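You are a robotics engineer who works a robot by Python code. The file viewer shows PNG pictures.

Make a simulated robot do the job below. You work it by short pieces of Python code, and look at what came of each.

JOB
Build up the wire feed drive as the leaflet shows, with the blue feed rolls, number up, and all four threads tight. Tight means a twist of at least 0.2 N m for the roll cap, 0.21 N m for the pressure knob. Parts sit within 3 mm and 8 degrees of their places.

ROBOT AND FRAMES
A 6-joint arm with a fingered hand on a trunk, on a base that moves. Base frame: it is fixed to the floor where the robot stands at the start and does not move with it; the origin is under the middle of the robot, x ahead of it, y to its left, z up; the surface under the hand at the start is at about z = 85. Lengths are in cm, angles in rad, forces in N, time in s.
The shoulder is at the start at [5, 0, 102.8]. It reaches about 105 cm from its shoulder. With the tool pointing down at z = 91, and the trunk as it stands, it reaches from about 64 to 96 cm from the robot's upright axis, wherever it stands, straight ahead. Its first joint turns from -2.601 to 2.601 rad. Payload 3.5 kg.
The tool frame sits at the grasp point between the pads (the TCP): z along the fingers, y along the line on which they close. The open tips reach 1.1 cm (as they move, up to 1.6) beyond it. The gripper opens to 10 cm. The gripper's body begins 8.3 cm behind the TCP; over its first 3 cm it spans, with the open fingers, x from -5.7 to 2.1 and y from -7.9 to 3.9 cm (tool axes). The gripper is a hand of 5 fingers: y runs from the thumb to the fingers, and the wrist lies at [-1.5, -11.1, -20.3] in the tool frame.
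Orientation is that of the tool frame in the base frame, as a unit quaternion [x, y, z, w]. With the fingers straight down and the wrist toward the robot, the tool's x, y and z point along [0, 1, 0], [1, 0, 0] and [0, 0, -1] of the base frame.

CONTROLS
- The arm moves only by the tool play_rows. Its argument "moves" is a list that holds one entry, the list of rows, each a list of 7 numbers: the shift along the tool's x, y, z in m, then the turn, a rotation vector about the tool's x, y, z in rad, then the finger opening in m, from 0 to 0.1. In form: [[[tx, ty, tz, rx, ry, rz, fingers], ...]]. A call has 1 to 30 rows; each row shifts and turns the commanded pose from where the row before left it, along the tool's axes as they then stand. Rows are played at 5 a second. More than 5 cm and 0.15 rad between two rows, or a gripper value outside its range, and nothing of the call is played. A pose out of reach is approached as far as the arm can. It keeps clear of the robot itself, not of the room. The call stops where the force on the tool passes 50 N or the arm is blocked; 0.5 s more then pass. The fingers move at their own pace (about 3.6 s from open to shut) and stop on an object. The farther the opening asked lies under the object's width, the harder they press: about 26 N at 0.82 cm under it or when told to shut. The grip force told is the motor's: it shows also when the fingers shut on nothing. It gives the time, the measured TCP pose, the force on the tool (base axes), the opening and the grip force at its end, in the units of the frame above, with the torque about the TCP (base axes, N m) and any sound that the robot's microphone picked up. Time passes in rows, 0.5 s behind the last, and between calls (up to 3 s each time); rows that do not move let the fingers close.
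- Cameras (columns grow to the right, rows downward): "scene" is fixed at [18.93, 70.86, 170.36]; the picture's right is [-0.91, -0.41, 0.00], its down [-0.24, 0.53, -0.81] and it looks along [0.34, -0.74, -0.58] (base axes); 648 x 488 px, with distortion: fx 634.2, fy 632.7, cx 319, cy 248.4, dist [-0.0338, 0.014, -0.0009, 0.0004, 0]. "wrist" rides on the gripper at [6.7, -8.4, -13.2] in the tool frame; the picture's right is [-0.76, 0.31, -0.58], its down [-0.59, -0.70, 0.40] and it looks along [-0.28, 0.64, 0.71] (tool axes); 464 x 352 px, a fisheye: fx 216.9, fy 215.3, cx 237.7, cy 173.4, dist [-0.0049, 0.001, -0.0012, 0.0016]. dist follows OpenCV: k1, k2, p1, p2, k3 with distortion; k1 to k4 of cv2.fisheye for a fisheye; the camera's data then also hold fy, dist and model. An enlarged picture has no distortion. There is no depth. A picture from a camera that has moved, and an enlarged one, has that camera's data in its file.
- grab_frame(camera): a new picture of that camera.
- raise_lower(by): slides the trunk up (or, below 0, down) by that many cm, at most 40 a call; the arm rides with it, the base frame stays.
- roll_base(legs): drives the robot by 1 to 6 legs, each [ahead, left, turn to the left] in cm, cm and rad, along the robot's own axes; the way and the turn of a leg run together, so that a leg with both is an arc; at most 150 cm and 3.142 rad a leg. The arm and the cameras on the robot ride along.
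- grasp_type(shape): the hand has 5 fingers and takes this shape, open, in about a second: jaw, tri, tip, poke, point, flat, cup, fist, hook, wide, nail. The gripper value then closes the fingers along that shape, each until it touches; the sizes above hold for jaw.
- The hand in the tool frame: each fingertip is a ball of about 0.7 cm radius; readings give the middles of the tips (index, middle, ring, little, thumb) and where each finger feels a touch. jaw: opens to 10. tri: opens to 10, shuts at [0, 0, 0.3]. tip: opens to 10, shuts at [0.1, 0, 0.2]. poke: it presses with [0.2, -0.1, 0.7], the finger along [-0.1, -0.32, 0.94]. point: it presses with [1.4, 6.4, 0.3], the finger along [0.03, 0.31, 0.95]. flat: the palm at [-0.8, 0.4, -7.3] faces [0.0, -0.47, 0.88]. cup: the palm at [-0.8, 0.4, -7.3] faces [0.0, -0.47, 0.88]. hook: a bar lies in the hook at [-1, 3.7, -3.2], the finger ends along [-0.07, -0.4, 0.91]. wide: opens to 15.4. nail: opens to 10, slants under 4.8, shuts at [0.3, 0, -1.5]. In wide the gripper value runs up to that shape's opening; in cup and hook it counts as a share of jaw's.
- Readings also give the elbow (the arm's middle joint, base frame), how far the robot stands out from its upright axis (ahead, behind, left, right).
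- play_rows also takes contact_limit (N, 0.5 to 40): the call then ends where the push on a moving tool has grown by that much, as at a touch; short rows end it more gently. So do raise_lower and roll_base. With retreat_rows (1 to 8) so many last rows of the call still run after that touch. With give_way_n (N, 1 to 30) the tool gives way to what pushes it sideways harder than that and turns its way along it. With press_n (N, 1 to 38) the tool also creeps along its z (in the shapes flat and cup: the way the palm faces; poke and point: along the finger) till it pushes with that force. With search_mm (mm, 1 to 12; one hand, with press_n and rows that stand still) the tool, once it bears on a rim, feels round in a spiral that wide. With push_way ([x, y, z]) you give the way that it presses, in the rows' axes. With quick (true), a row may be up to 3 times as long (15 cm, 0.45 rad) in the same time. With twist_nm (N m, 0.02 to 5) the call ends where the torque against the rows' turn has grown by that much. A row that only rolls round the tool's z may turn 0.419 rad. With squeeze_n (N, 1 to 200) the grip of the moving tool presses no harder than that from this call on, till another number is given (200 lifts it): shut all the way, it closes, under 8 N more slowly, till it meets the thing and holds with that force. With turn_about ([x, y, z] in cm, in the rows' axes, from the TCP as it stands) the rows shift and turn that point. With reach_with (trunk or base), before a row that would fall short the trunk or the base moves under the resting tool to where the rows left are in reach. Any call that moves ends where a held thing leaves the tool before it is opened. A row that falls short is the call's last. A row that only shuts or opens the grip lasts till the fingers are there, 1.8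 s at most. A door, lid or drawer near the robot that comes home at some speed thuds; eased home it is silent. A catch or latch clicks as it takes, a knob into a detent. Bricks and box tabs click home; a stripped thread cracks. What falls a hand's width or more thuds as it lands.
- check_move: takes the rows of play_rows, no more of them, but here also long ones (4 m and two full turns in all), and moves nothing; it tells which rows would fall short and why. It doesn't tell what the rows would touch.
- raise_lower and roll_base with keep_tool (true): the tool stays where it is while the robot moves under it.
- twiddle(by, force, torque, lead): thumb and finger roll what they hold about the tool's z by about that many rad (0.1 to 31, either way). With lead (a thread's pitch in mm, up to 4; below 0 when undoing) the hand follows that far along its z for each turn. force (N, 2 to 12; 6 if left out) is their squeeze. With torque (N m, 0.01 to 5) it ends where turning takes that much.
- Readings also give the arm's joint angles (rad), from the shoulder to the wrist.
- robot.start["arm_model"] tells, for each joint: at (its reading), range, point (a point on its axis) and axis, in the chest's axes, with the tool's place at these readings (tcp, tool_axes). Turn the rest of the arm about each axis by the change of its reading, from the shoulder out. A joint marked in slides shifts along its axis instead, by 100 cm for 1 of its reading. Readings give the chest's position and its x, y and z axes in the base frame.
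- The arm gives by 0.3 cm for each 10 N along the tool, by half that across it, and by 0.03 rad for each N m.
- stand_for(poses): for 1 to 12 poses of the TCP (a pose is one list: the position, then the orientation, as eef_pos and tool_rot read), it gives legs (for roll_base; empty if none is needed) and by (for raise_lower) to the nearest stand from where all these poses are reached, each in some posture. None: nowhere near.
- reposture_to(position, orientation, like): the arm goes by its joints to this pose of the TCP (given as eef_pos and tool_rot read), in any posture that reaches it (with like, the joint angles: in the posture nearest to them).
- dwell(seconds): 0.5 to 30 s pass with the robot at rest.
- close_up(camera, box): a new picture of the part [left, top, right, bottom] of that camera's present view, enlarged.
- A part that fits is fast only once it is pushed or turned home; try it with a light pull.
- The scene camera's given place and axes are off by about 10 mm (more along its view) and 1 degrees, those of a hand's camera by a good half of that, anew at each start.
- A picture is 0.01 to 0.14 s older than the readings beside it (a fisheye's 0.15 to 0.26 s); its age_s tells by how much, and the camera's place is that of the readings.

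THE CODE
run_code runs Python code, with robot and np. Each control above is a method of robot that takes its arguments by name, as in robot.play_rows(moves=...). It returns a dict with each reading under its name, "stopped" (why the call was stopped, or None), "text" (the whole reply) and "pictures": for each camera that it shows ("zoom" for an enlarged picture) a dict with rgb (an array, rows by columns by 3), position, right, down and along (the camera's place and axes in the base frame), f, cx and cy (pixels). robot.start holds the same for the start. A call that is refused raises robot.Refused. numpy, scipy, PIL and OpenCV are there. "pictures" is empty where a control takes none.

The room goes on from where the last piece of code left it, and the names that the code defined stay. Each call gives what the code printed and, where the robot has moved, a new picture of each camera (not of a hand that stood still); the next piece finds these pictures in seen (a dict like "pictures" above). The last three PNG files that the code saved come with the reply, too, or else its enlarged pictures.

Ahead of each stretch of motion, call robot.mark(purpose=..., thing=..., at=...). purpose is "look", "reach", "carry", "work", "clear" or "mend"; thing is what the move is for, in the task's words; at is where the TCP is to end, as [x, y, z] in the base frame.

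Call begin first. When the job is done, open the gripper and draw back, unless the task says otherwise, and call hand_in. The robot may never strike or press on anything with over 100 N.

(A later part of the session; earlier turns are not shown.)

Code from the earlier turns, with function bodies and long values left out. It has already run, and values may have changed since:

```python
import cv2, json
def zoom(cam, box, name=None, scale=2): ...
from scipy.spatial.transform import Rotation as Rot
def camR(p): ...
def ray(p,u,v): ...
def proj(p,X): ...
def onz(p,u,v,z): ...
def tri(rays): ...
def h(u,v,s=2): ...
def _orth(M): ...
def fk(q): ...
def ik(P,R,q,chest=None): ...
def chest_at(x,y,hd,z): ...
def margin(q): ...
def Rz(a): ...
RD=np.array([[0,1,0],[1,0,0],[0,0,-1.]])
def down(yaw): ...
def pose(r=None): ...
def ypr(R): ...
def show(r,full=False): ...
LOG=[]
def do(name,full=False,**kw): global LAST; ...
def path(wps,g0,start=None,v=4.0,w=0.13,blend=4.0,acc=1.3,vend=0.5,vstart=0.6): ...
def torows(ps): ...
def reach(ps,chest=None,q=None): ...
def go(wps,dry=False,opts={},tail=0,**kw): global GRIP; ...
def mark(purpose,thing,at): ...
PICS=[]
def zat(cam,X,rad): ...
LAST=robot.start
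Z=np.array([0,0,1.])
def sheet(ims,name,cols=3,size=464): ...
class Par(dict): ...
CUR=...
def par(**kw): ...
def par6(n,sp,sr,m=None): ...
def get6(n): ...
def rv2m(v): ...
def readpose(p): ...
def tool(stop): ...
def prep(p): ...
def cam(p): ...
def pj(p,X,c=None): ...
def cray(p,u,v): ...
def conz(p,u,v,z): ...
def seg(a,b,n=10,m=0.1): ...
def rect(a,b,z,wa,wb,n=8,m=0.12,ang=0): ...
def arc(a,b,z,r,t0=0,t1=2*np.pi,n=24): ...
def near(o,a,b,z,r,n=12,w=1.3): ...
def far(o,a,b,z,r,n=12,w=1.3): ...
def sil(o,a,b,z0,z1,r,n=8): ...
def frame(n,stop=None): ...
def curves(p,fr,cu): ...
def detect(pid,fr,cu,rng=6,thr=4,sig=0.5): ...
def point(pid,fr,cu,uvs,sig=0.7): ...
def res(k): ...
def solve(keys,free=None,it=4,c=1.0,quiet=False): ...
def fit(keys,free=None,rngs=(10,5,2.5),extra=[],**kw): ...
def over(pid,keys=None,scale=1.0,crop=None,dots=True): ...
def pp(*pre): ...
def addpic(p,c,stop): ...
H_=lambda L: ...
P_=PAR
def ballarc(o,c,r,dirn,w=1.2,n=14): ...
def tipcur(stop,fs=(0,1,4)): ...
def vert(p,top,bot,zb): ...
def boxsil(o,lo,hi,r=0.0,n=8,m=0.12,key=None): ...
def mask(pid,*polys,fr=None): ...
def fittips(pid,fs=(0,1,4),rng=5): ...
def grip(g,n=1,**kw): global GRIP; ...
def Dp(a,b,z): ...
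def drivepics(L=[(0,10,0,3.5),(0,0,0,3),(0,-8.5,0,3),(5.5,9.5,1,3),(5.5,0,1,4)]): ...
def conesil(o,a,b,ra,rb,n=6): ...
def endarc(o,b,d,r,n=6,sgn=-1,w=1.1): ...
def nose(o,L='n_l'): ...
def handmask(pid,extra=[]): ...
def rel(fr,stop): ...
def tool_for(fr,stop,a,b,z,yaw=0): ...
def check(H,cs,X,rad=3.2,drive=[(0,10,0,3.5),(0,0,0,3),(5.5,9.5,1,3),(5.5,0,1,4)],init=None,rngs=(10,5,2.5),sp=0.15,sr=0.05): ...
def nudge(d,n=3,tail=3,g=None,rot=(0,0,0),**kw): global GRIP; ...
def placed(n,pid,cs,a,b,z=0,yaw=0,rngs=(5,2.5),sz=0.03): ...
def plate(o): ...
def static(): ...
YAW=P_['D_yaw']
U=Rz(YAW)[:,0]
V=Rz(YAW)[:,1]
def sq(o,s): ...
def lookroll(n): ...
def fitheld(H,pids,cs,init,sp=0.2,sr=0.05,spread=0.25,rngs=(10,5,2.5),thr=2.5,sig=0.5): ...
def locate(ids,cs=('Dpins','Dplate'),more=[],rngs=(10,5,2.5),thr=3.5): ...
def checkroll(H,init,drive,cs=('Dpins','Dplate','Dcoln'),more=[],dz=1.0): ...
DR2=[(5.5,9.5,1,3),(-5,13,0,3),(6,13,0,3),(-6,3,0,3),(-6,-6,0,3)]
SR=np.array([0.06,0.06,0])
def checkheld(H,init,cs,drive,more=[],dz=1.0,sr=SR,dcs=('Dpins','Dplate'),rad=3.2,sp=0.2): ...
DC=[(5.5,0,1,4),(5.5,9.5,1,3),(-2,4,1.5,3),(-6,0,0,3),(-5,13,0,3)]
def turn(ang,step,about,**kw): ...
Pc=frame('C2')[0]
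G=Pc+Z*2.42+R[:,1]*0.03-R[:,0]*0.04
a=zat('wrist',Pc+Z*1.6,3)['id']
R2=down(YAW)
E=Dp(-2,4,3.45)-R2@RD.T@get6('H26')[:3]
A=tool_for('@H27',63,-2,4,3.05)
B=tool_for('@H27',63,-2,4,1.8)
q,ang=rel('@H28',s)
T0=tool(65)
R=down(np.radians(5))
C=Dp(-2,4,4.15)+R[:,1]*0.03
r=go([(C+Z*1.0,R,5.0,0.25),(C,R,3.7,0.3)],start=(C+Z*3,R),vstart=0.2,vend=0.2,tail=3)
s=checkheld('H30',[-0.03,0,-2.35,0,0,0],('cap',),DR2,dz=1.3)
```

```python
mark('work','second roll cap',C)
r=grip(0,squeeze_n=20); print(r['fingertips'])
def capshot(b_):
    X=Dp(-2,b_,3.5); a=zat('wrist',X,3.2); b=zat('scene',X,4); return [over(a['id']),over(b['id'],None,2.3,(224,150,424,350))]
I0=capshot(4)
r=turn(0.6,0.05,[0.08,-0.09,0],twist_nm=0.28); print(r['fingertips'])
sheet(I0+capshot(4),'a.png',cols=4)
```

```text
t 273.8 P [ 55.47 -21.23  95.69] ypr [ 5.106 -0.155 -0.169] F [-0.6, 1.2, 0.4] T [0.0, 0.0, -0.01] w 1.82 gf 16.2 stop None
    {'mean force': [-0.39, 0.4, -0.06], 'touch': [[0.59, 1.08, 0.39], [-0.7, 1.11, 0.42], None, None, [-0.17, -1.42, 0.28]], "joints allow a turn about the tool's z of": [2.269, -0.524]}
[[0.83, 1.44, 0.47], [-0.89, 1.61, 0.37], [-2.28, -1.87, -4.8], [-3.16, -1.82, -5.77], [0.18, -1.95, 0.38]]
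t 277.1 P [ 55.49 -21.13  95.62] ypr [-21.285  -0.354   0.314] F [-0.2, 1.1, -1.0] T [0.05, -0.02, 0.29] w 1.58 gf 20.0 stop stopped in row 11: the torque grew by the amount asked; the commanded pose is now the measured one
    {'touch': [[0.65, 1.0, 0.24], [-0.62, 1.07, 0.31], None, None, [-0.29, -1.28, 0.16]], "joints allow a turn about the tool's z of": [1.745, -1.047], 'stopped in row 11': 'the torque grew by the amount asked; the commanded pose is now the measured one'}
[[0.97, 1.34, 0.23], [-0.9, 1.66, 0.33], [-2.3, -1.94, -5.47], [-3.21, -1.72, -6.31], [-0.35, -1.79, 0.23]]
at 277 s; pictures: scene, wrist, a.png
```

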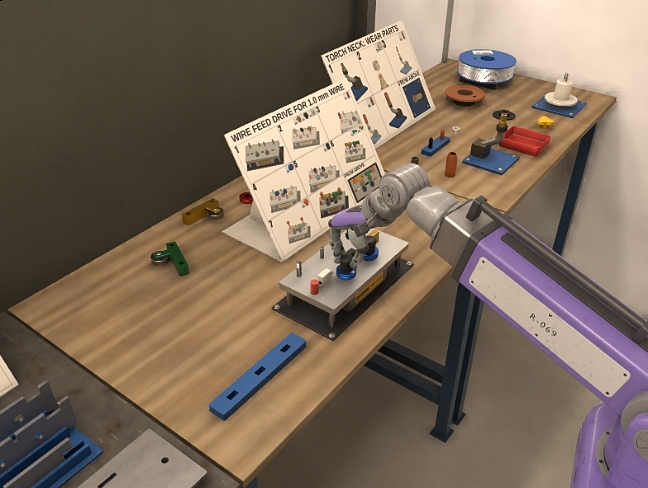

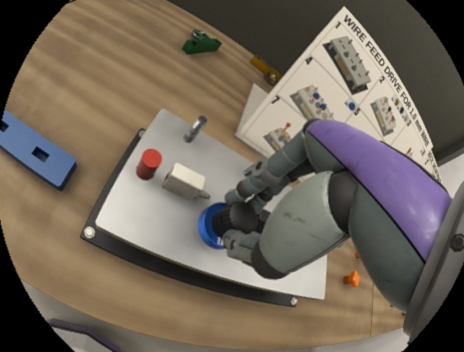

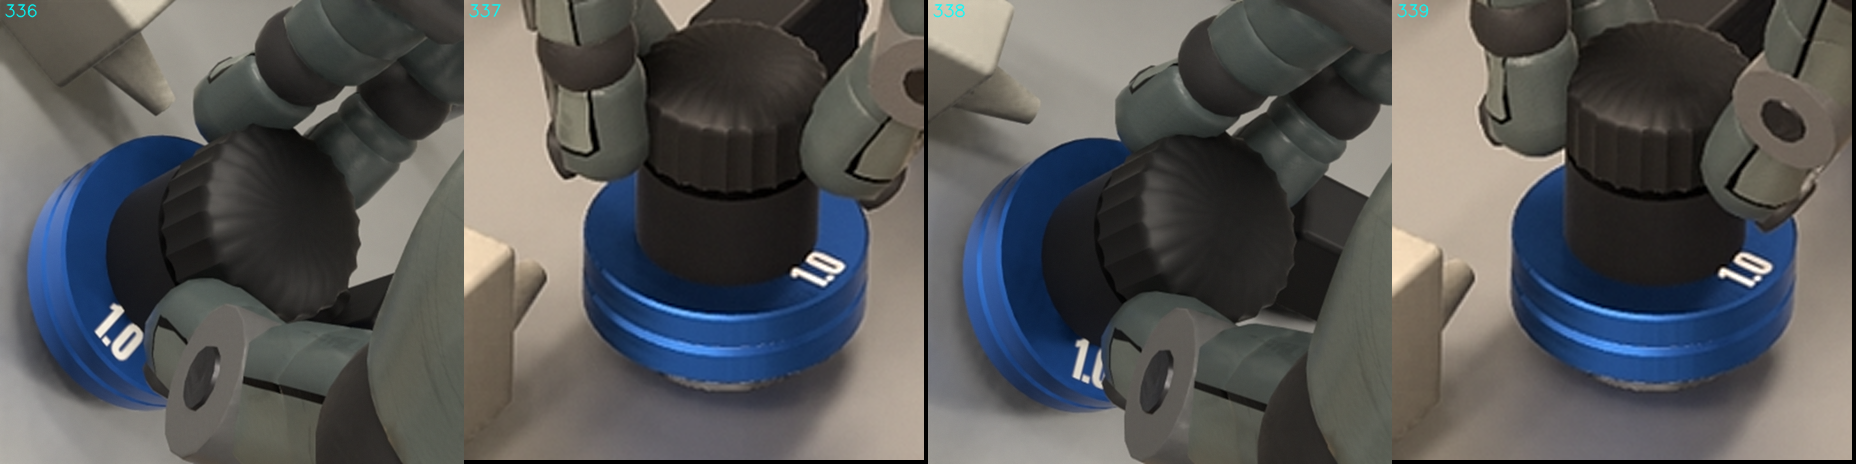

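```python
mark('clear','second roll cap',C+Z*2.5)
r=grip(3.8)
s=len(LOG); ids=drivepics(DR2)
for i in ids: handmask(i,[(np.array([0,0,0.2]),1.9),(np.array([0,0,1.8]),1.6),(np.array([0.9,2.8,0]),1.0),(np.array([0.9,3.2,-2]),1.2)])
locate(ids); T0=tool(s)
R=down(np.radians(-5)); C=Dp(-2,-4,4.15)+R[:,1]*0.08
mark('reach','roll cap',C)
r=go([(T0[0]+Z*3,T0[1],4.2),(C+Z*3,R,4.2),(C,R,3.7,1.0)],start=T0,blend=1.3,tail=3)
s=checkheld('H31',[-0.08,0,-2.35,0,0,0],('cap',),DC,dz=1.3)
```

```text
t 278.9 P [ 55.51 -21.12  95.66] ypr [-21.763  -0.352   0.315] F [-0.6, 0.6, -0.5] T [-0.03, 0.01, 0.04] w 3.64 gf 0.0 stop None
    {'mean force': [0.1, 0.22, -0.28], "joints allow a turn about the tool's z of": [1.745, -1.047]}
83 obs, median 0.10 px, under 1 px 0.95
   tool 71 [ 55.353 -21.152  95.743] [-21.702  -0.327   0.454] off prior [-0.072 -0.002  0.021  0.002 -0.     0.001]
12 rows; least joint margins [1.976 0.531 0.036 2.551 0.724 2.486]
t 281.4 P [ 53.78 -28.97  95.47] ypr [-5.028  0.     0.   ] F [0.3, -0.6, 0.4] T [0.0, 0.01, 0.03] w 3.61 gf 0.1 stop None
    {'mean force': [0.13, 0.01, -0.25], "joints allow a turn about the tool's z of": [2.269, -0.524]}
   miss [ 0.149  0.058 -0.268] [ 0.    -0.    -0.028]
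98 obs, median 0.12 px, under 1 px 0.88
   tool 72 [ 53.622 -29.105  95.697] [-5.077 -0.006  0.1  ] off prior [-0.075 -0.049  0.071  0.    -0.    -0.001]
100 obs, median 0.17 px, under 1 px 0.92
72 held [-0.078  0.084 -2.314 -0.003 -0.003  0.   ] rel [-2.001 -3.989  1.794] [ 7.738 -0.178 -0.093]
at 281 s; pictures: scene, wrist, a.png
```

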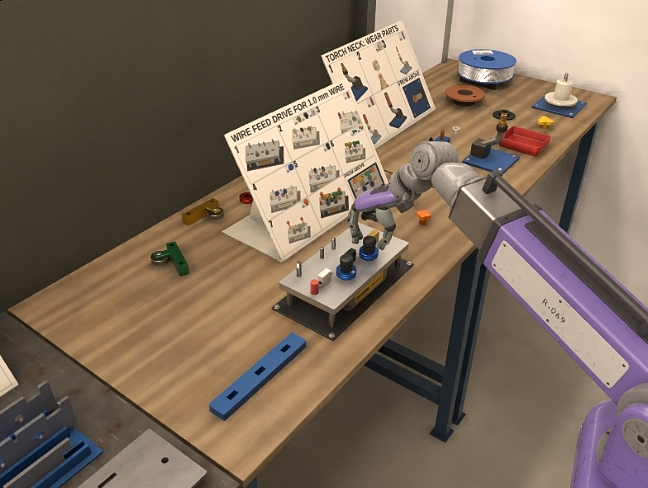

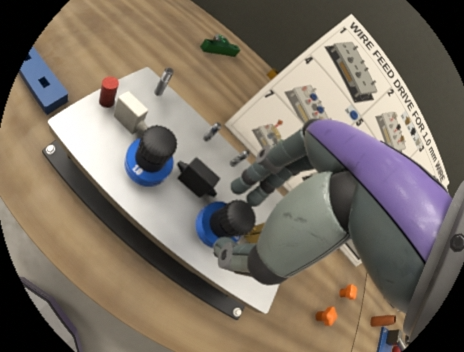

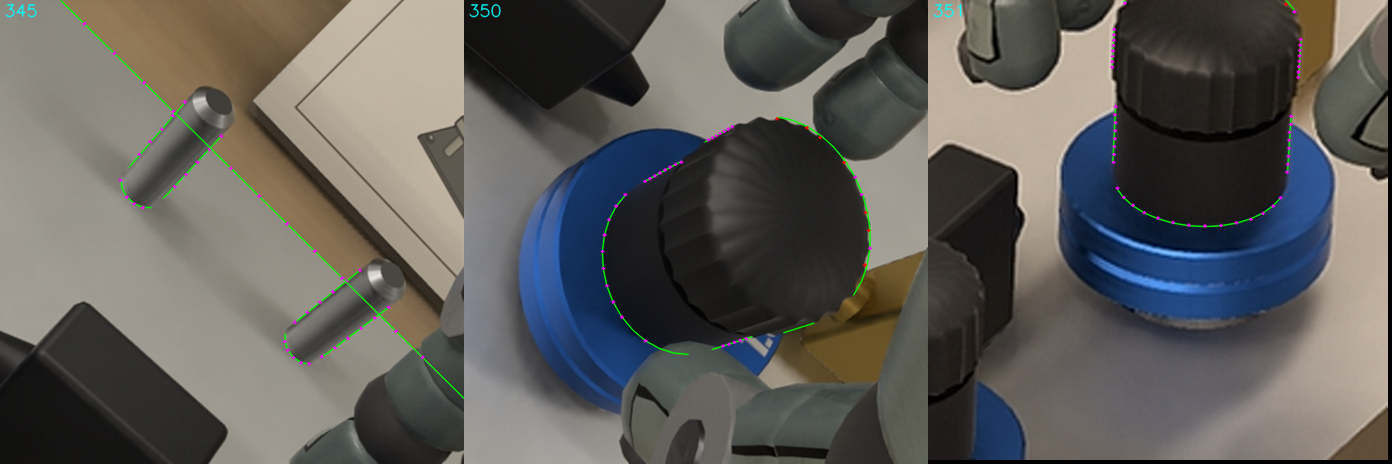

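```python
mark('work','roll cap',C)
r=grip(0,squeeze_n=20); print(r['fingertips'])
r=turn(0.6,0.05,[0.08,-0.08,0],twist_nm=0.28); print(r['fingertips'])
sheet(capshot(-4),'a.png')
a=zat('scene',(94,-18,86),5); b=zat('scene',(101,-37,86),5); print(a['id'],b['id'])
sheet([over(a['id']),over(b['id'])],'b.png')
```

```text
t 283.0 P [ 53.77 -28.92  95.45] ypr [-5.028  0.085  0.077] F [0.2, 0.7, 0.0] T [-0.01, -0.03, -0.01] w 1.56 gf 20.3 stop None
    {'mean force': [-0.03, 0.35, 0.13], 'touch': [[0.63, 1.01, 0.35], [-0.68, 0.98, 0.29], None, None, [-0.01, -1.44, 0.29]], "joints allow a turn about the tool's z of": [2.269, -0.524]}
[[0.8, 1.5, 0.4], [-1.01, 1.41, 0.31], [-2.28, -1.88, -4.77], [-3.08, -1.84, -5.62], [-0.04, -1.91, 0.26]]
t 285.5 P [ 53.74 -28.8   95.58] ypr [-21.762   0.159  -0.031] F [0.0, 0.8, 0.7] T [0.04, -0.03, 0.27] w 1.34 gf 20.2 stop stopped in row 7: the torque grew by the amount asked; the commanded pose is now the measured one
    {'touch': [[0.54, 0.96, 0.29], [-0.68, 1.05, 0.43], None, None, [-0.21, -1.4, 0.34]], "joints allow a turn about the tool's z of": [1.92, -0.873], 'stopped in row 7': 'the torque grew by the amount asked; the commanded pose is now the measured one'}
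[[0.86, 1.33, 0.37], [-0.75, 1.56, 0.36], [-2.29, -2.04, -5.51], [-3.19, -1.73, -6.32], [-0.43, -1.82, 0.29]]
354 355
at 285 s; pictures: scene, wrist, a.png, b.png
```

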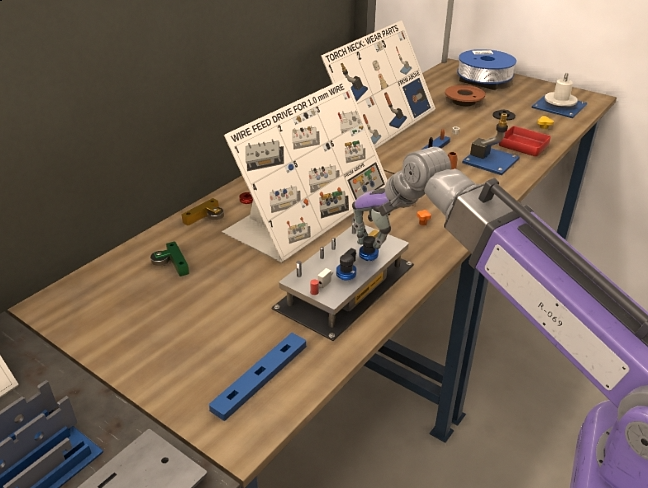

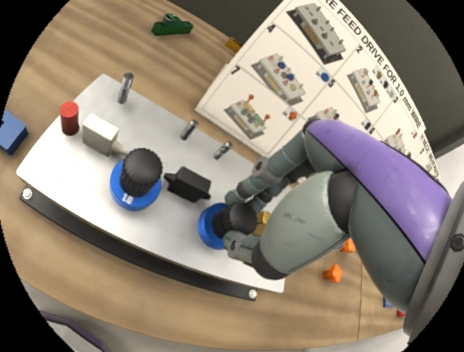

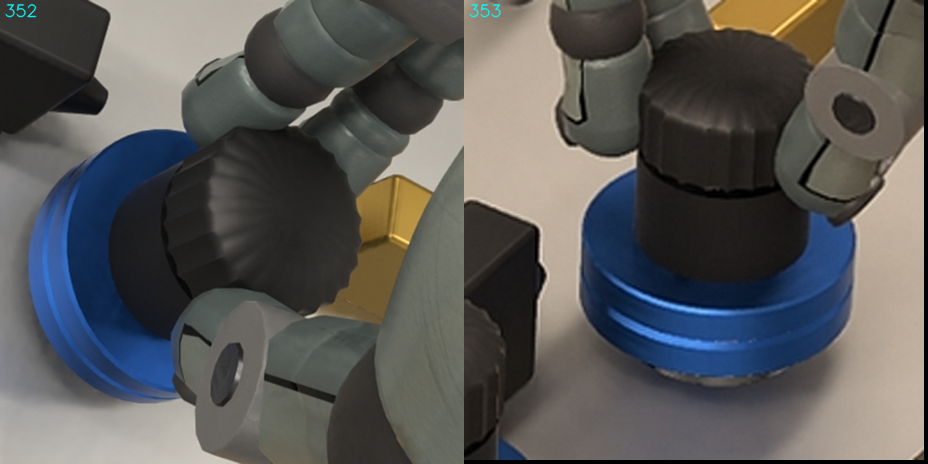

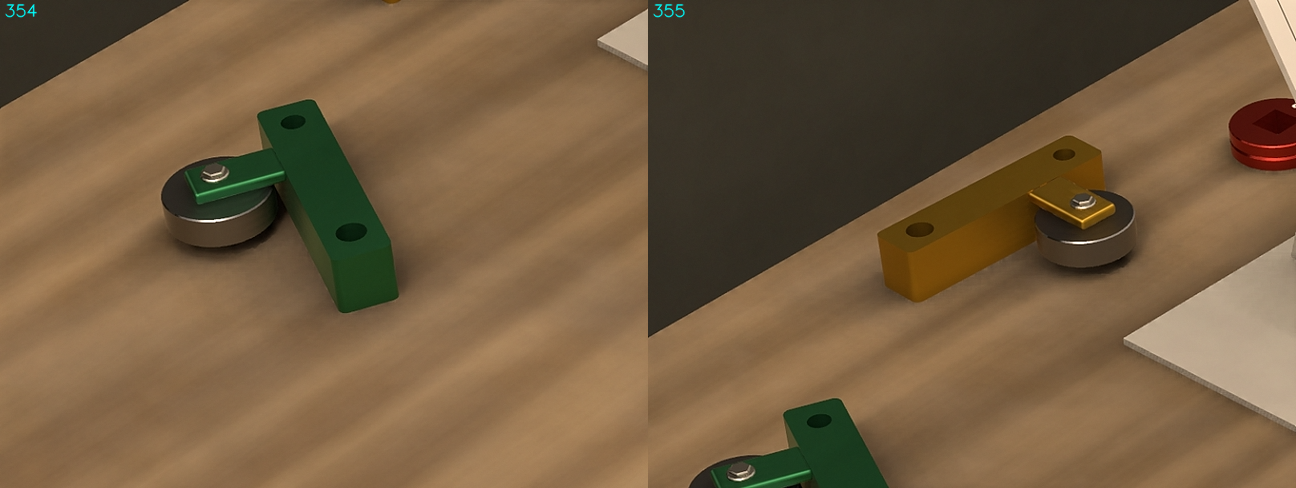

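```python
par(a_w=(2.0,0.1),a_h=(2.4,0.15),a_e0=(4.75,0.2),a_e1=(4.75,0.2),a_r0=(0.44,0.05),a_r1=(0.54,0.05),a_rr=(1.95,0.1),a_z0=(0.6,0.1),a_z1=(1.8,0.1),a_ra=(-3.5,0.05))
def arm(o,s,key):
    lo,hi=sorted((-s*P_['a_e0'],s*P_['a_e1'])); H=P_['a_h']
    return boxsil(o,(-P_['a_w']/2,lo,0),(P_['a_w']/2,hi,H),0.0,10,0.15,key)[:4]+[arc(0,-s*3.75,H,P_['a_r0'],n=16),arc(0,s*3.75,H,P_['a_r1'],n=16),near(o,P_['a_ra'],-s*1.75,P_['a_z0'],P_['a_rr'],12)]
def armcur(n,pid,fr):
    p=PICS[pid]; prep(p); P,R=frame(fr,p['stop']); key=tuple(np.where(R.T@(cam(p)[0]-P)>0,1,-1)); s=1 if n=='Y' else -1; nm=f'arm{n}{key[0]}{key[1]}'
    CUR[nm]=lambda o:arm(o,s,key); return (pid,fr,nm)
for n,pid,sm,bg,s in (('AG',354,(293,121),(351,232),-1),('AY',355,(1064-648,155),(920-648,230),1)):
    A=conz(PICS[pid],*sm,87.5); B=conz(PICS[pid],*bg,87.5); d=(B-A)*s; c=(A+B)/2; y=np.arctan2(d[1],d[0])-np.pi/2
    print(n,np.linalg.norm(d),c,np.degrees(y)); par(**{n+'_x':(c[0],1),n+'_y':(c[1],1),n+'_yaw':(y,0.1)})
AK=[armcur('G',354,'AG'),armcur('Y',355,'AY')]
fit(AK,free=['AG','AY','a_'],thr=2.5); pp('AG','AY','a_')
AW=[armcur('G',139,'AG'),armcur('Y',140,'AY'),armcur('G',219,'AG'),armcur('Y',220,'AY')]
sheet([over(354,None,1.7,(140,70,412,342)),over(355,None,1.7,(220,80,492,352))]+[over(k[0],AW) for k in AW],'a.png')
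def toD(X): Pd,Rd=frame('D'); return Rd.T@(np.array(X,float)-Pd)
print('AG',toD(frame('AG')[0]),'AY',toD(frame('AY')[0]))
print('table back edge',toD(conz(PICS[355],0,337,85.1)),toD(conz(PICS[355],1238-648,0,85.1)))
print('leaflet foot',toD(conz(PICS[355],1124-648,342,85.1)),'red roll',toD(conz(PICS[355],1276-648,121,86.3)))
a=zat('scene',(87,-31,111),4); b=zat('wrist',(87,-31,111),8); c=zat('wrist',(72.8,-27.5,85),5)
sheet([over(a['id']),over(b['id']),over(c['id'])],'b.png')
p=zoom('scene',[230,230,648,488],'c.png',2); iLeg=addpic(p,'scene',0)
```

```text
AG 7.557804005776491 [ 94.053 -18.126  87.5  ] -129.37768343431947
AY 7.480061987736451 [ 99.863 -36.508  87.5  ] -16.53336898808776
164 obs, median 0.05 px, under 1 px 0.98
a_w=2.203  a_h=2.354  a_e0=4.953  a_e1=5.148(0.015)  a_r0=0.443  a_r1=0.543  a_rr=1.969(0.025)  a_z0=0.614(0.026)  a_z1=1.800  a_ra=-3.439  AG_x=94.100  AG_y=-18.169  AG_yaw=-2.255  AY_x=99.966  AY_y=-36.620(0.016)  AY_yaw=-0.289
AG [35.132 15.575 -6.494] AY [44.944 -1.115 -6.494]
table back edge [50.819 12.047 -6.488] [ 50.855 -21.541  -6.488]
leaflet foot [35.758  1.098 -6.488] red roll [ 40.947 -13.375  -5.288]
at 285 s; pictures: a.png, b.png, c.png
```

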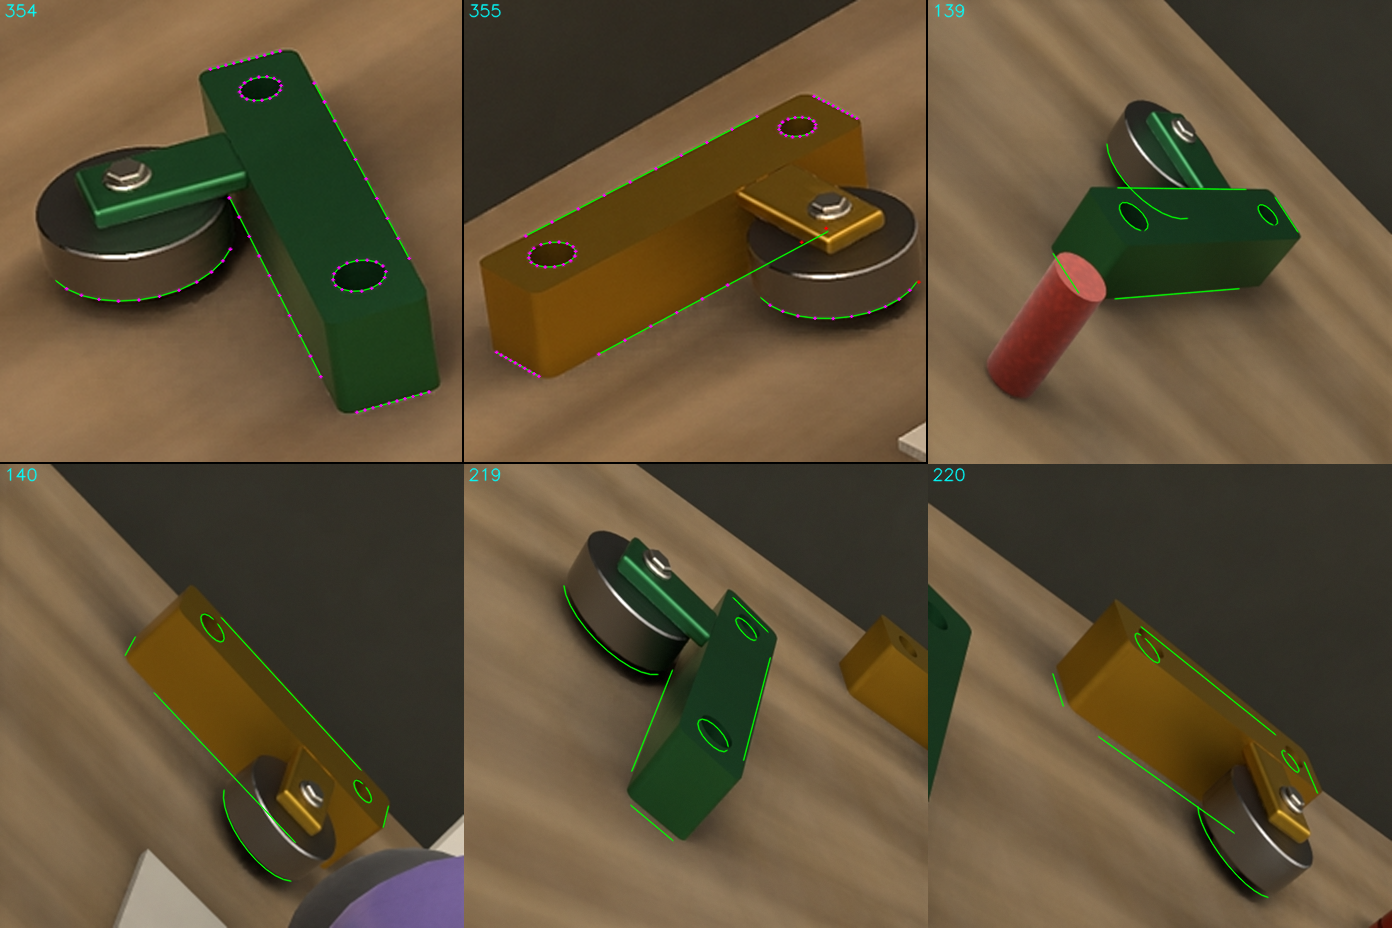

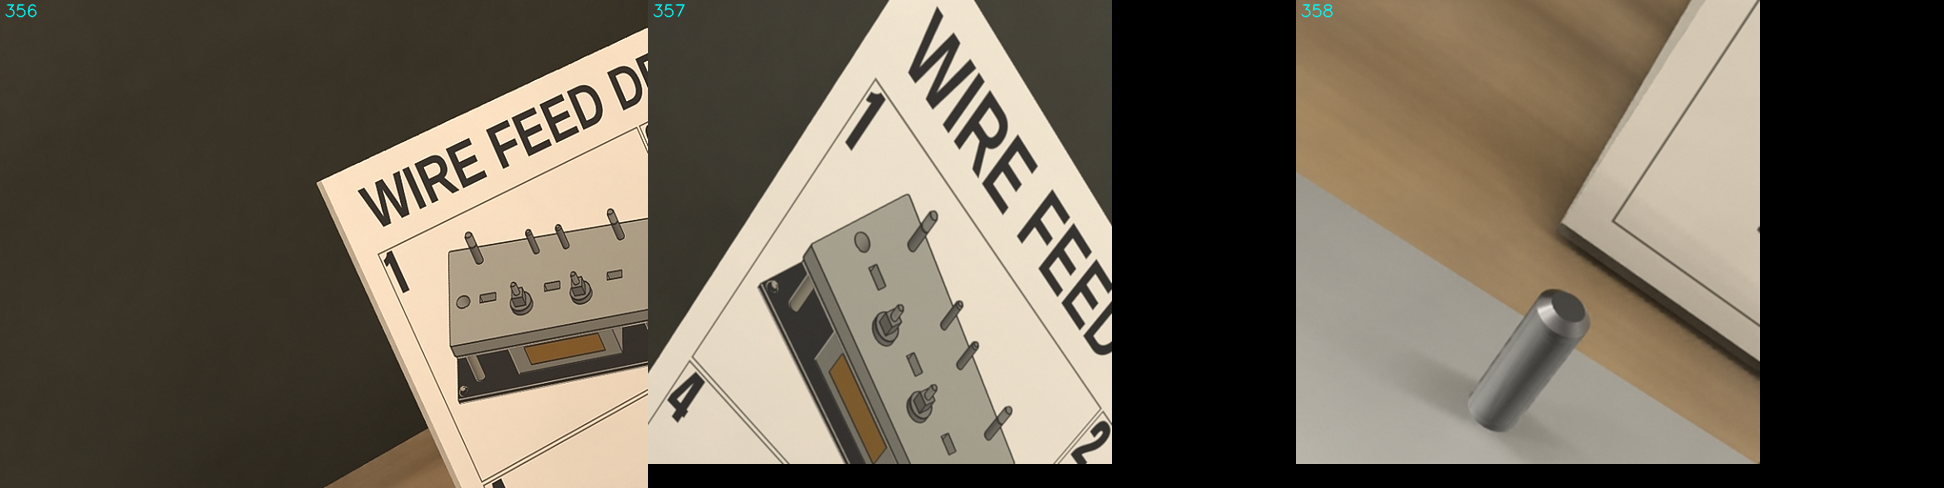

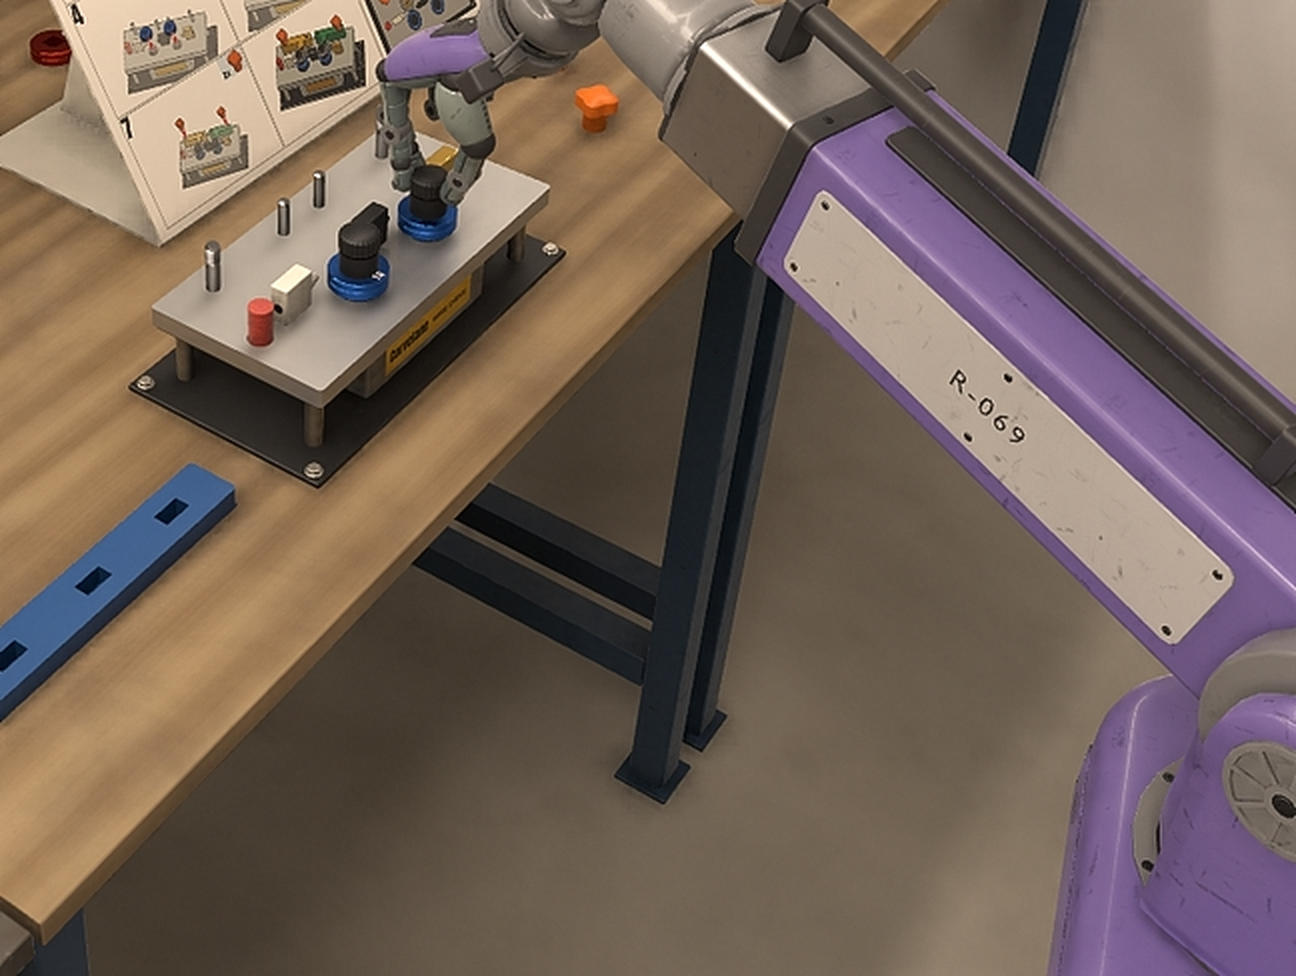

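```python
def onb(p,u,v,b):
    o,d=cray(p,u,v); t=(b-toD(o)[1])/(d@V); return toD(o+t*d)
print('leaflet top',onb(PICS[356],317,183,1.1),onb(PICS[356],322,181,1.1))
print('leaflet foot',toD(tri([cray(PICS[358],1562-1296,222),cray(PICS[0],78,72)])[0]))
print('leaflet inner corner',toD(tri([cray(PICS[357],876-648,79),cray(PICS[356],378,254)])[0]))
L=PICS[iLeg]; print('table corner',toD(conz(L,*h(38,922),85.1)),toD(conz(L,*h(730,205),85.1)),'right leg',toD(conz(L,*h(662,790),0)))
o,d=cray(L,*h(85,930)); t=(-10-toD(o)[0])/(d@U); print('left leg',toD(o+t*d),o+t*d)
a=zat('scene',pose()[0]+Z*5,8); P0,R0=pose(); im=over(a['id'],None,2)
for x in [(-2.3,-2,-5.5),(-3.2,-1.7,-6.3),(-2.8,1,-4),(-1.5,-11.1,-20.3),(-1.5,-6.5,-14)]:
    q=pj(a,P0+R0@np.array(x))[0]*2; cv2.circle(im,(int(q[0]),int(q[1])),5,(0,255,0),2)
sheet([im],'a.png'); sheet([over(222),over(221),over(213)],'b.png')
```

```text
leaflet top [31.887  1.1   19.697] [31.63   1.1   19.846]
leaflet foot [16.7   1.85 -5.99]
leaflet inner corner [29.795  0.531 17.406]
table corner [-13.825  47.468  -6.488] [-13.5   -27.556  -6.488] right leg [-10.868 -42.211 -91.588]
left leg [-10.     40.82  -18.484] [55.692 16.457 73.104]
at 285 s; pictures: a.png, b.png
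```

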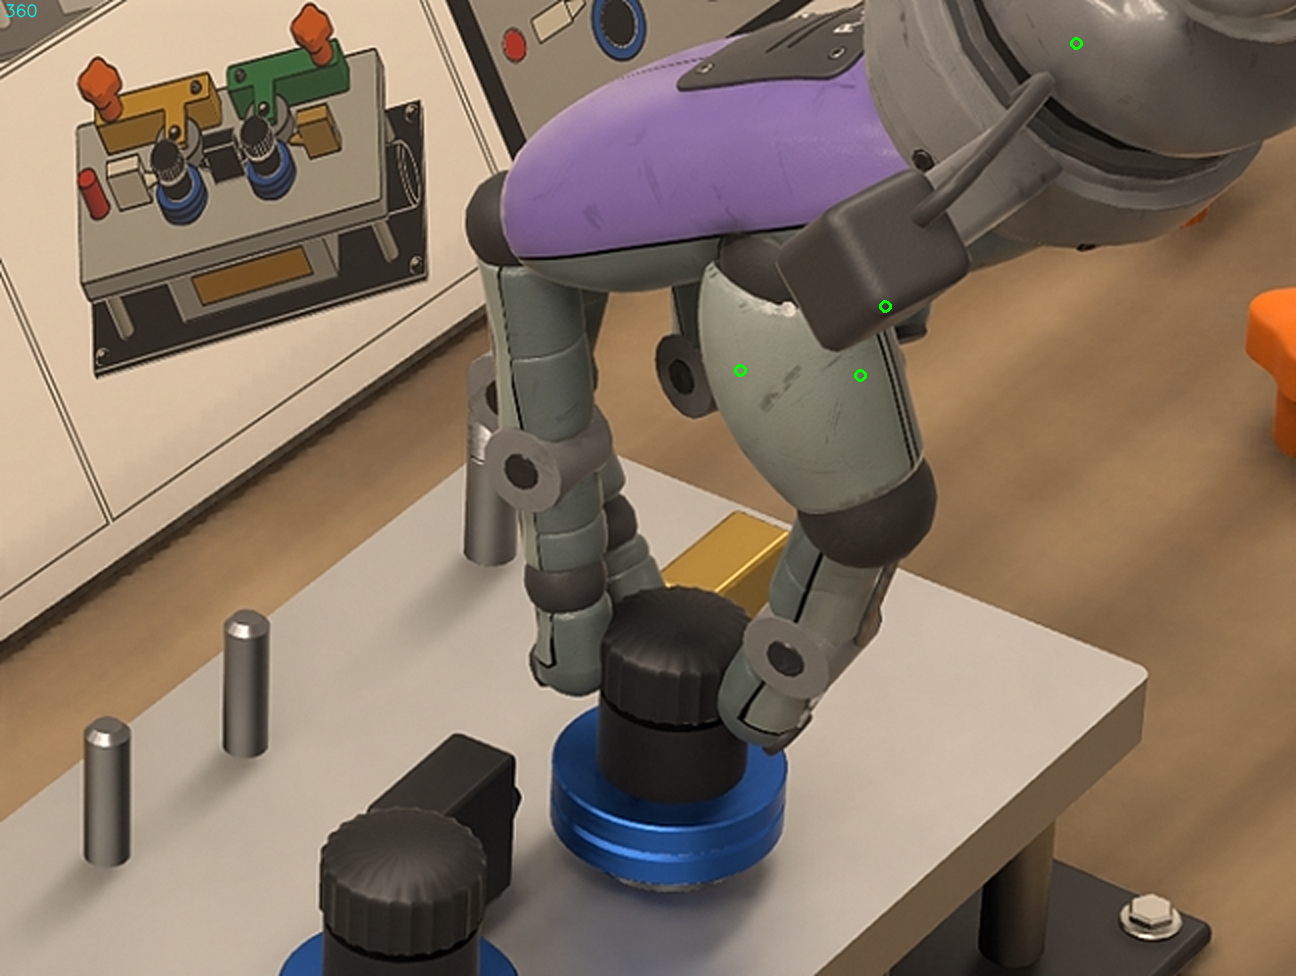

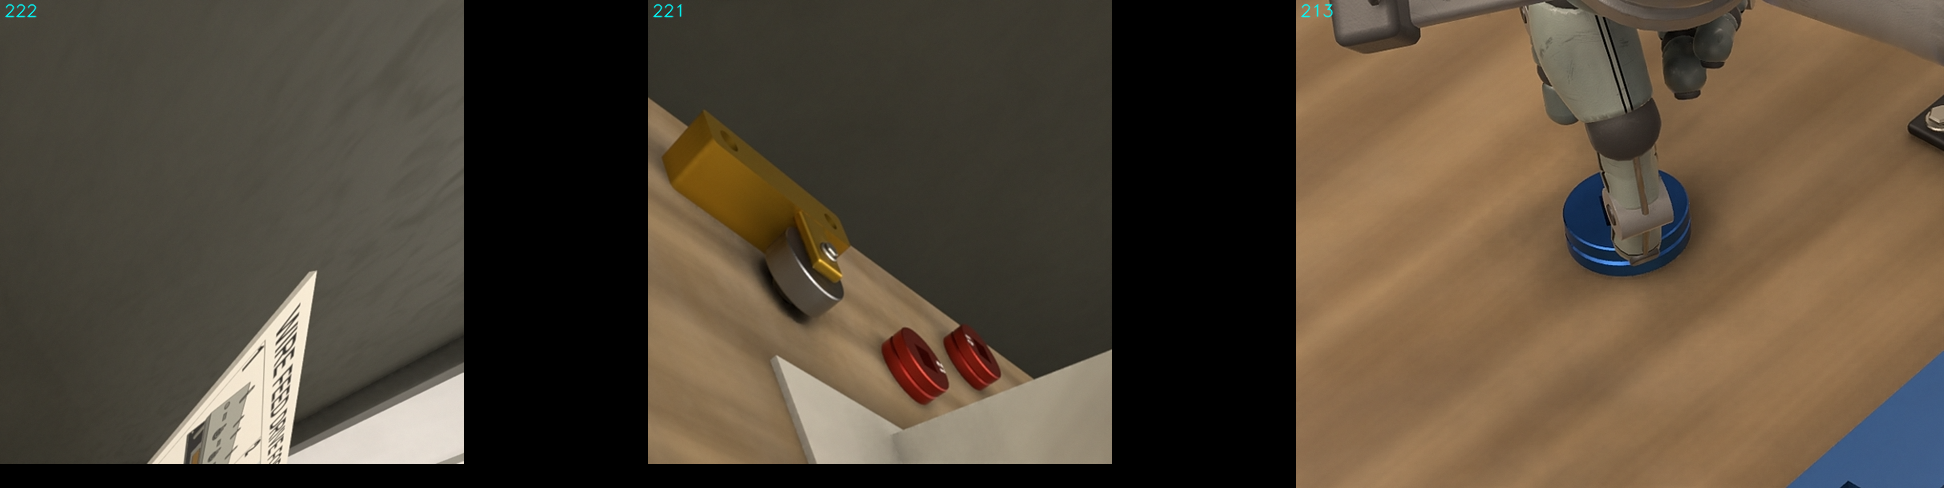

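```python
pw=PICS[addpic(zoom('scene',[330,0,420,60]),'scene',0)]; sheet([over(pw['id'])],'a.png')
row=pw['rgb'][40].astype(float).mean(1); print(np.round(row[200:340:6]))
src=r'''
HAND=[((0.9,2.4,0.3),0.75),((-0.9,2.4,0.3),0.75),((0.9,3.3,-3.2),1.1),((-1,3.9,-3.2),1.1),((1,2.7,-7),1.3),((-1.2,2.7,-7.3),1.3),((-4.5,2,-7),1.3),((-4.2,1,-4),1),((-2.8,1.5,-3.6),1),((0,-2.6,0.3),0.9),((0,-3.3,-1.6),1.2),((0.4,-3.3,-5),1.3),((0.4,-2.6,-7.5),1.8),((-1.5,-2,-10),4.2),((-1.5,-6.3,-13.8),4.8),((-1.5,-11.1,-20.3),6.7),((7,-9.2,-14.2),2.3)]
def dleaf(q):
    A=np.array([16.7,-6.0]); B=np.array([31.8,20.3]); d=B-A; x=q[[0,2]]; t=np.clip((x-A)@d/(d@d),0,1)
    return np.hypot(np.linalg.norm(x-A-t*d),max(q[1]-1.95,-41-q[1],0))-0.3
def dbox(q,lo,hi): return np.linalg.norm(np.maximum(np.maximum(np.array(lo)-q,q-np.array(hi)),0))
def clear(ps,chest=None,held=[]):
    chest=chest or (np.array(LAST['chest position']),_orth(np.array(LAST['chest axes']).T)); S=chest[0]+chest[1]@[4.97,0.06,0]
    out=dict(leaf=99,wall=99,drive_arm=99,table_arm=99)
    for P,R,_ in ps:
        sp=[(P+R@np.array(c),r) for c,r in HAND+held]; W=P+R@[-1.5,-11.1,-20.3]; d=(S-W)/np.linalg.norm(S-W)
        big=sp[13:17]+[(W+d*t,5.5 if t<12 else 8) for t in np.arange(5,45,3)]
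        for c,r in sp+big:
            q=toD(c); out['leaf']=min(out['leaf'],dleaf(q)-r); out['wall']=min(out['wall'],50.8-q[0]-r)
        for c,r in big:
            q=toD(c); out['drive_arm']=min(out['drive_arm'],dbox(q,(-6,-13.5,-7),(7.5,13.5,4.8))-r); out['table_arm']=min(out['table_arm'],c[2]-85.1-r)
    return {k:round(float(v),1) for k,v in out.items()}
def Rx(a): return Rot.from_euler('x',a).as_matrix()
'''
exec(src); open('lib3.py','w').write(src)
CH=chest_at(17,9.5,0,102.82)
gG=np.array([0.15,-1.35,1.65]); RG=RD
TIL=np.radians(30); gY=np.array([0.15,1.45,1.6]); RY=Rx(-TIL)@RD
def grasp(n,g,Rg): P,R=frame(n); return P+R@g,R@Rg
def place(b,g,Rg): return Dp(5.5,b,0)+frame('D')[1]@g,frame('D')[1]@Rg
for n,T in dict(gpick=grasp('AG',gG,RG),gplace=place(-5.75,gG,RG),ypick=grasp('AY',gY,RY),yplace=place(5.75,gY,RY)).items():
    for dz in (0,8):
        q=ik(T[0]+Z*dz,T[1],[0.3,1.7,0,0.2,0,-1,0] if n!='gpick' else [0.3,1.7,0,0.3,-0.7,-1.8,1.7],CH); print(n,dz,q,clear([(T[0]+Z*dz,T[1],0)],CH))
```

```text
[ 35.  37.  39.  40.  40.  41.  41.  44.  44.  45.  45.  48.  69.  72.  73.  73.  72.  72.  73.  72.  73.  74. 168. 170.]
gpick 0 [ 0.223  1.623  0.     0.309 -0.602 -1.886  1.917] {'leaf': 13.4, 'wall': 4.3, 'drive_arm': 7.5, 'table_arm': 7.4}
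gpick 8 [ 0.223  1.724  0.     0.317 -0.624 -1.968  1.856] {'leaf': 11.4, 'wall': 4.3, 'drive_arm': 9.7, 'table_arm': 15.2}
gplace 0 [ 1.     1.779  0.     0.034  0.451 -1.314 -0.787] {'leaf': 10.1, 'wall': 40.1, 'drive_arm': 2.7, 'table_arm': 11.3}
gplace 8 [ 1.     1.926  0.     0.056  0.439 -1.446 -0.723] {'leaf': 14.1, 'wall': 40.1, 'drive_arm': 10.7, 'table_arm': 13.1}
ypick 0 [ 0.44   1.598  0.     0.299 -0.404 -0.882 -0.189] {'leaf': 2.9, 'wall': 0.6, 'drive_arm': 0.2, 'table_arm': 6.8}
ypick 8 [ 0.441  1.7    0.     0.305 -0.375 -0.976 -0.237] {'leaf': 1.5, 'wall': 0.6, 'drive_arm': 4.4, 'table_arm': 14.2}
yplace 0 [ 0.51   1.798  0.    -0.096 -0.251 -1.028 -0.423] {'leaf': 11.1, 'wall': 40.1, 'drive_arm': 2.0, 'table_arm': 8.5}
yplace 8 [ 0.51   1.989  0.    -0.07  -0.229 -1.214 -0.473] {'leaf': 14.9, 'wall': 40.1, 'drive_arm': 10.0, 'table_arm': 8.5}
at 285 s; pictures: a.png
```

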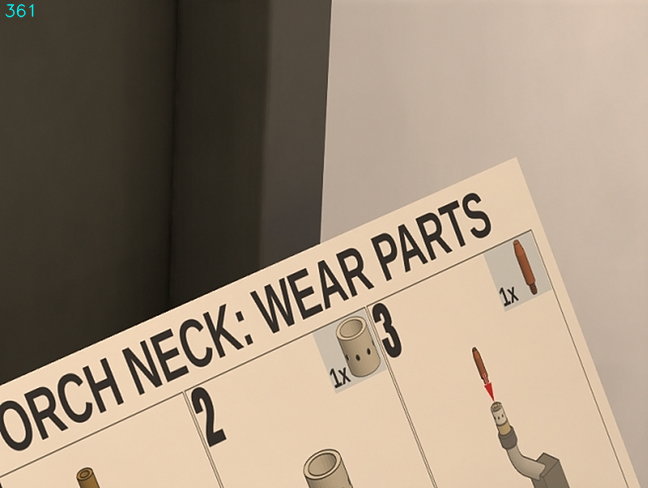

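```python
def az(p,u,v): o,d=cray(p,u,v); d=d*[1,1,0]; return o*[1,1,0],d/np.linalg.norm(d)
print('screen post',toD(tri([az(pw,330,40),az(PICS[222],400,400)])[0]),toD(tri([az(pw,176,40),az(PICS[222],400,370)])[0]))
mark('clear','roll cap',C+Z*6.5)
r=grip(3.8)
T0=(C,pose()[1])
r=go([(C+Z*2.5,T0[1],4.0,1.5),(C+Z*6.5+V*3,down(-0.6),4.0)],start=T0,blend=1.2)
mark('reach','green pressure arm',grasp('AG',gG,RG)[0])
P,R=pose(); print(clear([(P+np.array([24,9.5,0]),R,0)],CH))
r=do('roll_base',legs=[[24,9.6,0]],full=True)
```

```text
screen post [ 56.241 -94.025 -91.588] [ 58.848 -85.585 -91.588]
t 287.4 P [ 53.72 -28.82  95.62] ypr [-22.175   0.159  -0.031] F [0.1, 0.5, -0.2] T [0.0, 0.02, -0.02] w 3.85 gf 0.0 stop None
    {'mean force': [0.43, 0.68, -0.26], "joints allow a turn about the tool's z of": [1.92, -0.873]}
6 rows; least joint margins [2.034 0.469 0.057 2.757 0.705 2.837]
t 289.1 P [ 54.44 -26.03 102.07] ypr [-34.206   0.155  -0.048] F [0.3, -0.5, -1.1] T [-0.05, -0.01, 0.0] w 3.93 gf 0.0 stop None
    {"joints allow a turn about the tool's z of": [1.571, -1.047]}
   miss [ 0.144  0.073 -0.168] [0.048 0.155 0.172]
{'leaf': 9.0, 'wall': 26.8, 'drive_arm': 12.2, 'table_arm': 13.5}
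time_s: 291.2
eef_pos: [78.53, -16.3, 102.03]
tool_rot: [0.883, 0.469, -0.001, -0.002]
wrist_force: [-0.4, -0.6, -0.4]
wrist_torque: [0.04, -0.01, 0.01]
grip_width: 3.93
grip_force: 0.1
shape: tri
fingertips: [[0.89, 2.71, 0.46], [-0.73, 2.63, 0.39], [-2.41, -1.64, -4.11], [-3.3, -1.58, -4.9], [0.0, -2.79, 0.26]]
joint angles: [0.426, 1.939, 0.0, 0.066, -0.105, -1.304, 0.162]
elbow: [60.03, -7.32, 118.89]
trunk travel left (down, up): [-52.3, 18.7]
robot x, y, heading: [17.21, 9.59, -0.003]
stands out: [66.4, 33.3, 31.4, 32.4]
chest position: [17.14, 9.77, 102.85]
chest axes: [[1.0, 0.0, -0.0007], [0.0, 1.0, -0.0001], [0.0007, 0.0001, 1.0]]
at 291 s; pictures: scene, wrist
```

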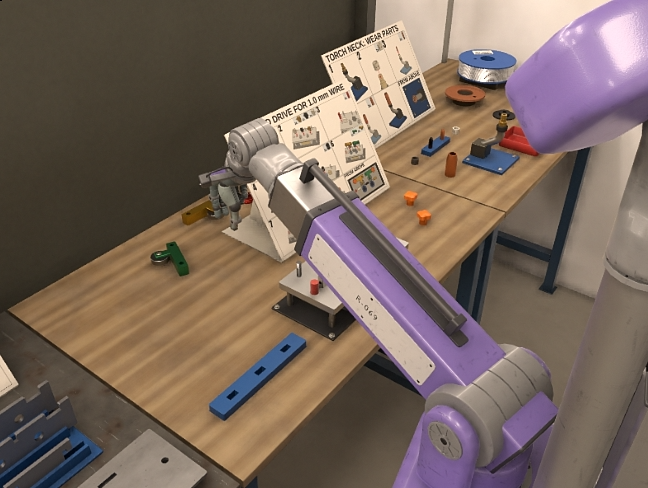

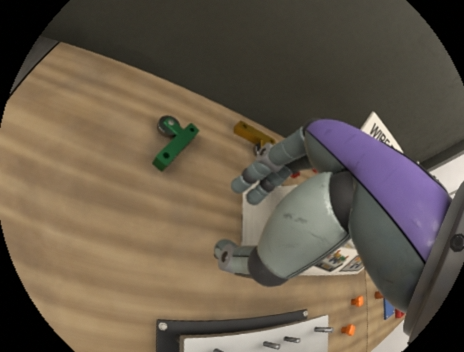

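```python
s=len(LOG); a=zat('wrist',frame('AG')[0]+Z,6)['id']; b=zat('wrist',frame('AY')[0]+Z,6)['id']; print(a,b); prep(PICS[a])
G,R=grasp('AG',gG,RG); T0=tool(s)
wp=[(G+Z*7-U*2,down(np.radians(-118)),3.8),(G+Z*2.6,R,3.7)]
print(clear(go(wp,start=T0,dry=True,blend=3)))
r=go(wp,start=T0,blend=3,tail=3,w=0.145)
s=len(LOG); c=zat('wrist',frame('AG')[0]+Z*1.5,6.5)['id']; d=zat('scene',frame('AG')[0]+Z,6)['id']; e=zat('wrist',frame('AY')[0]+Z*1.5,6.5)['id']
KK=[armcur('G',c,'AG'),armcur('G',d,'AG'),armcur('Y',e,'AY')]
sheet([over(i,KK) for i in (c,e,d)],'a.png')
```

```text
362 363
16 rows; least joint margins [2.137 0.472 0.021 2.207 0.097 1.108]
{'leaf': 7.7, 'wall': 4.3, 'drive_arm': 8.3, 'table_arm': 10.0}
17 rows; least joint margins [2.137 0.472 0.021 2.207 0.097 1.108]
t 295.2 P [ 92.99 -17.38  89.49] ypr [-129.153   -0.146   -0.07 ] F [-0.2, 0.0, -0.7] T [0.01, 0.0, 0.01] w 3.77 gf 0.1 stop None
    {'mean force': [-0.17, 0.0, 0.05], "joints allow a turn about the tool's z of": [0.175, -2.967]}
   miss [0.031 0.052 0.146] [-0.07   0.146  0.041]
at 295 s; pictures: scene, wrist, a.png
```

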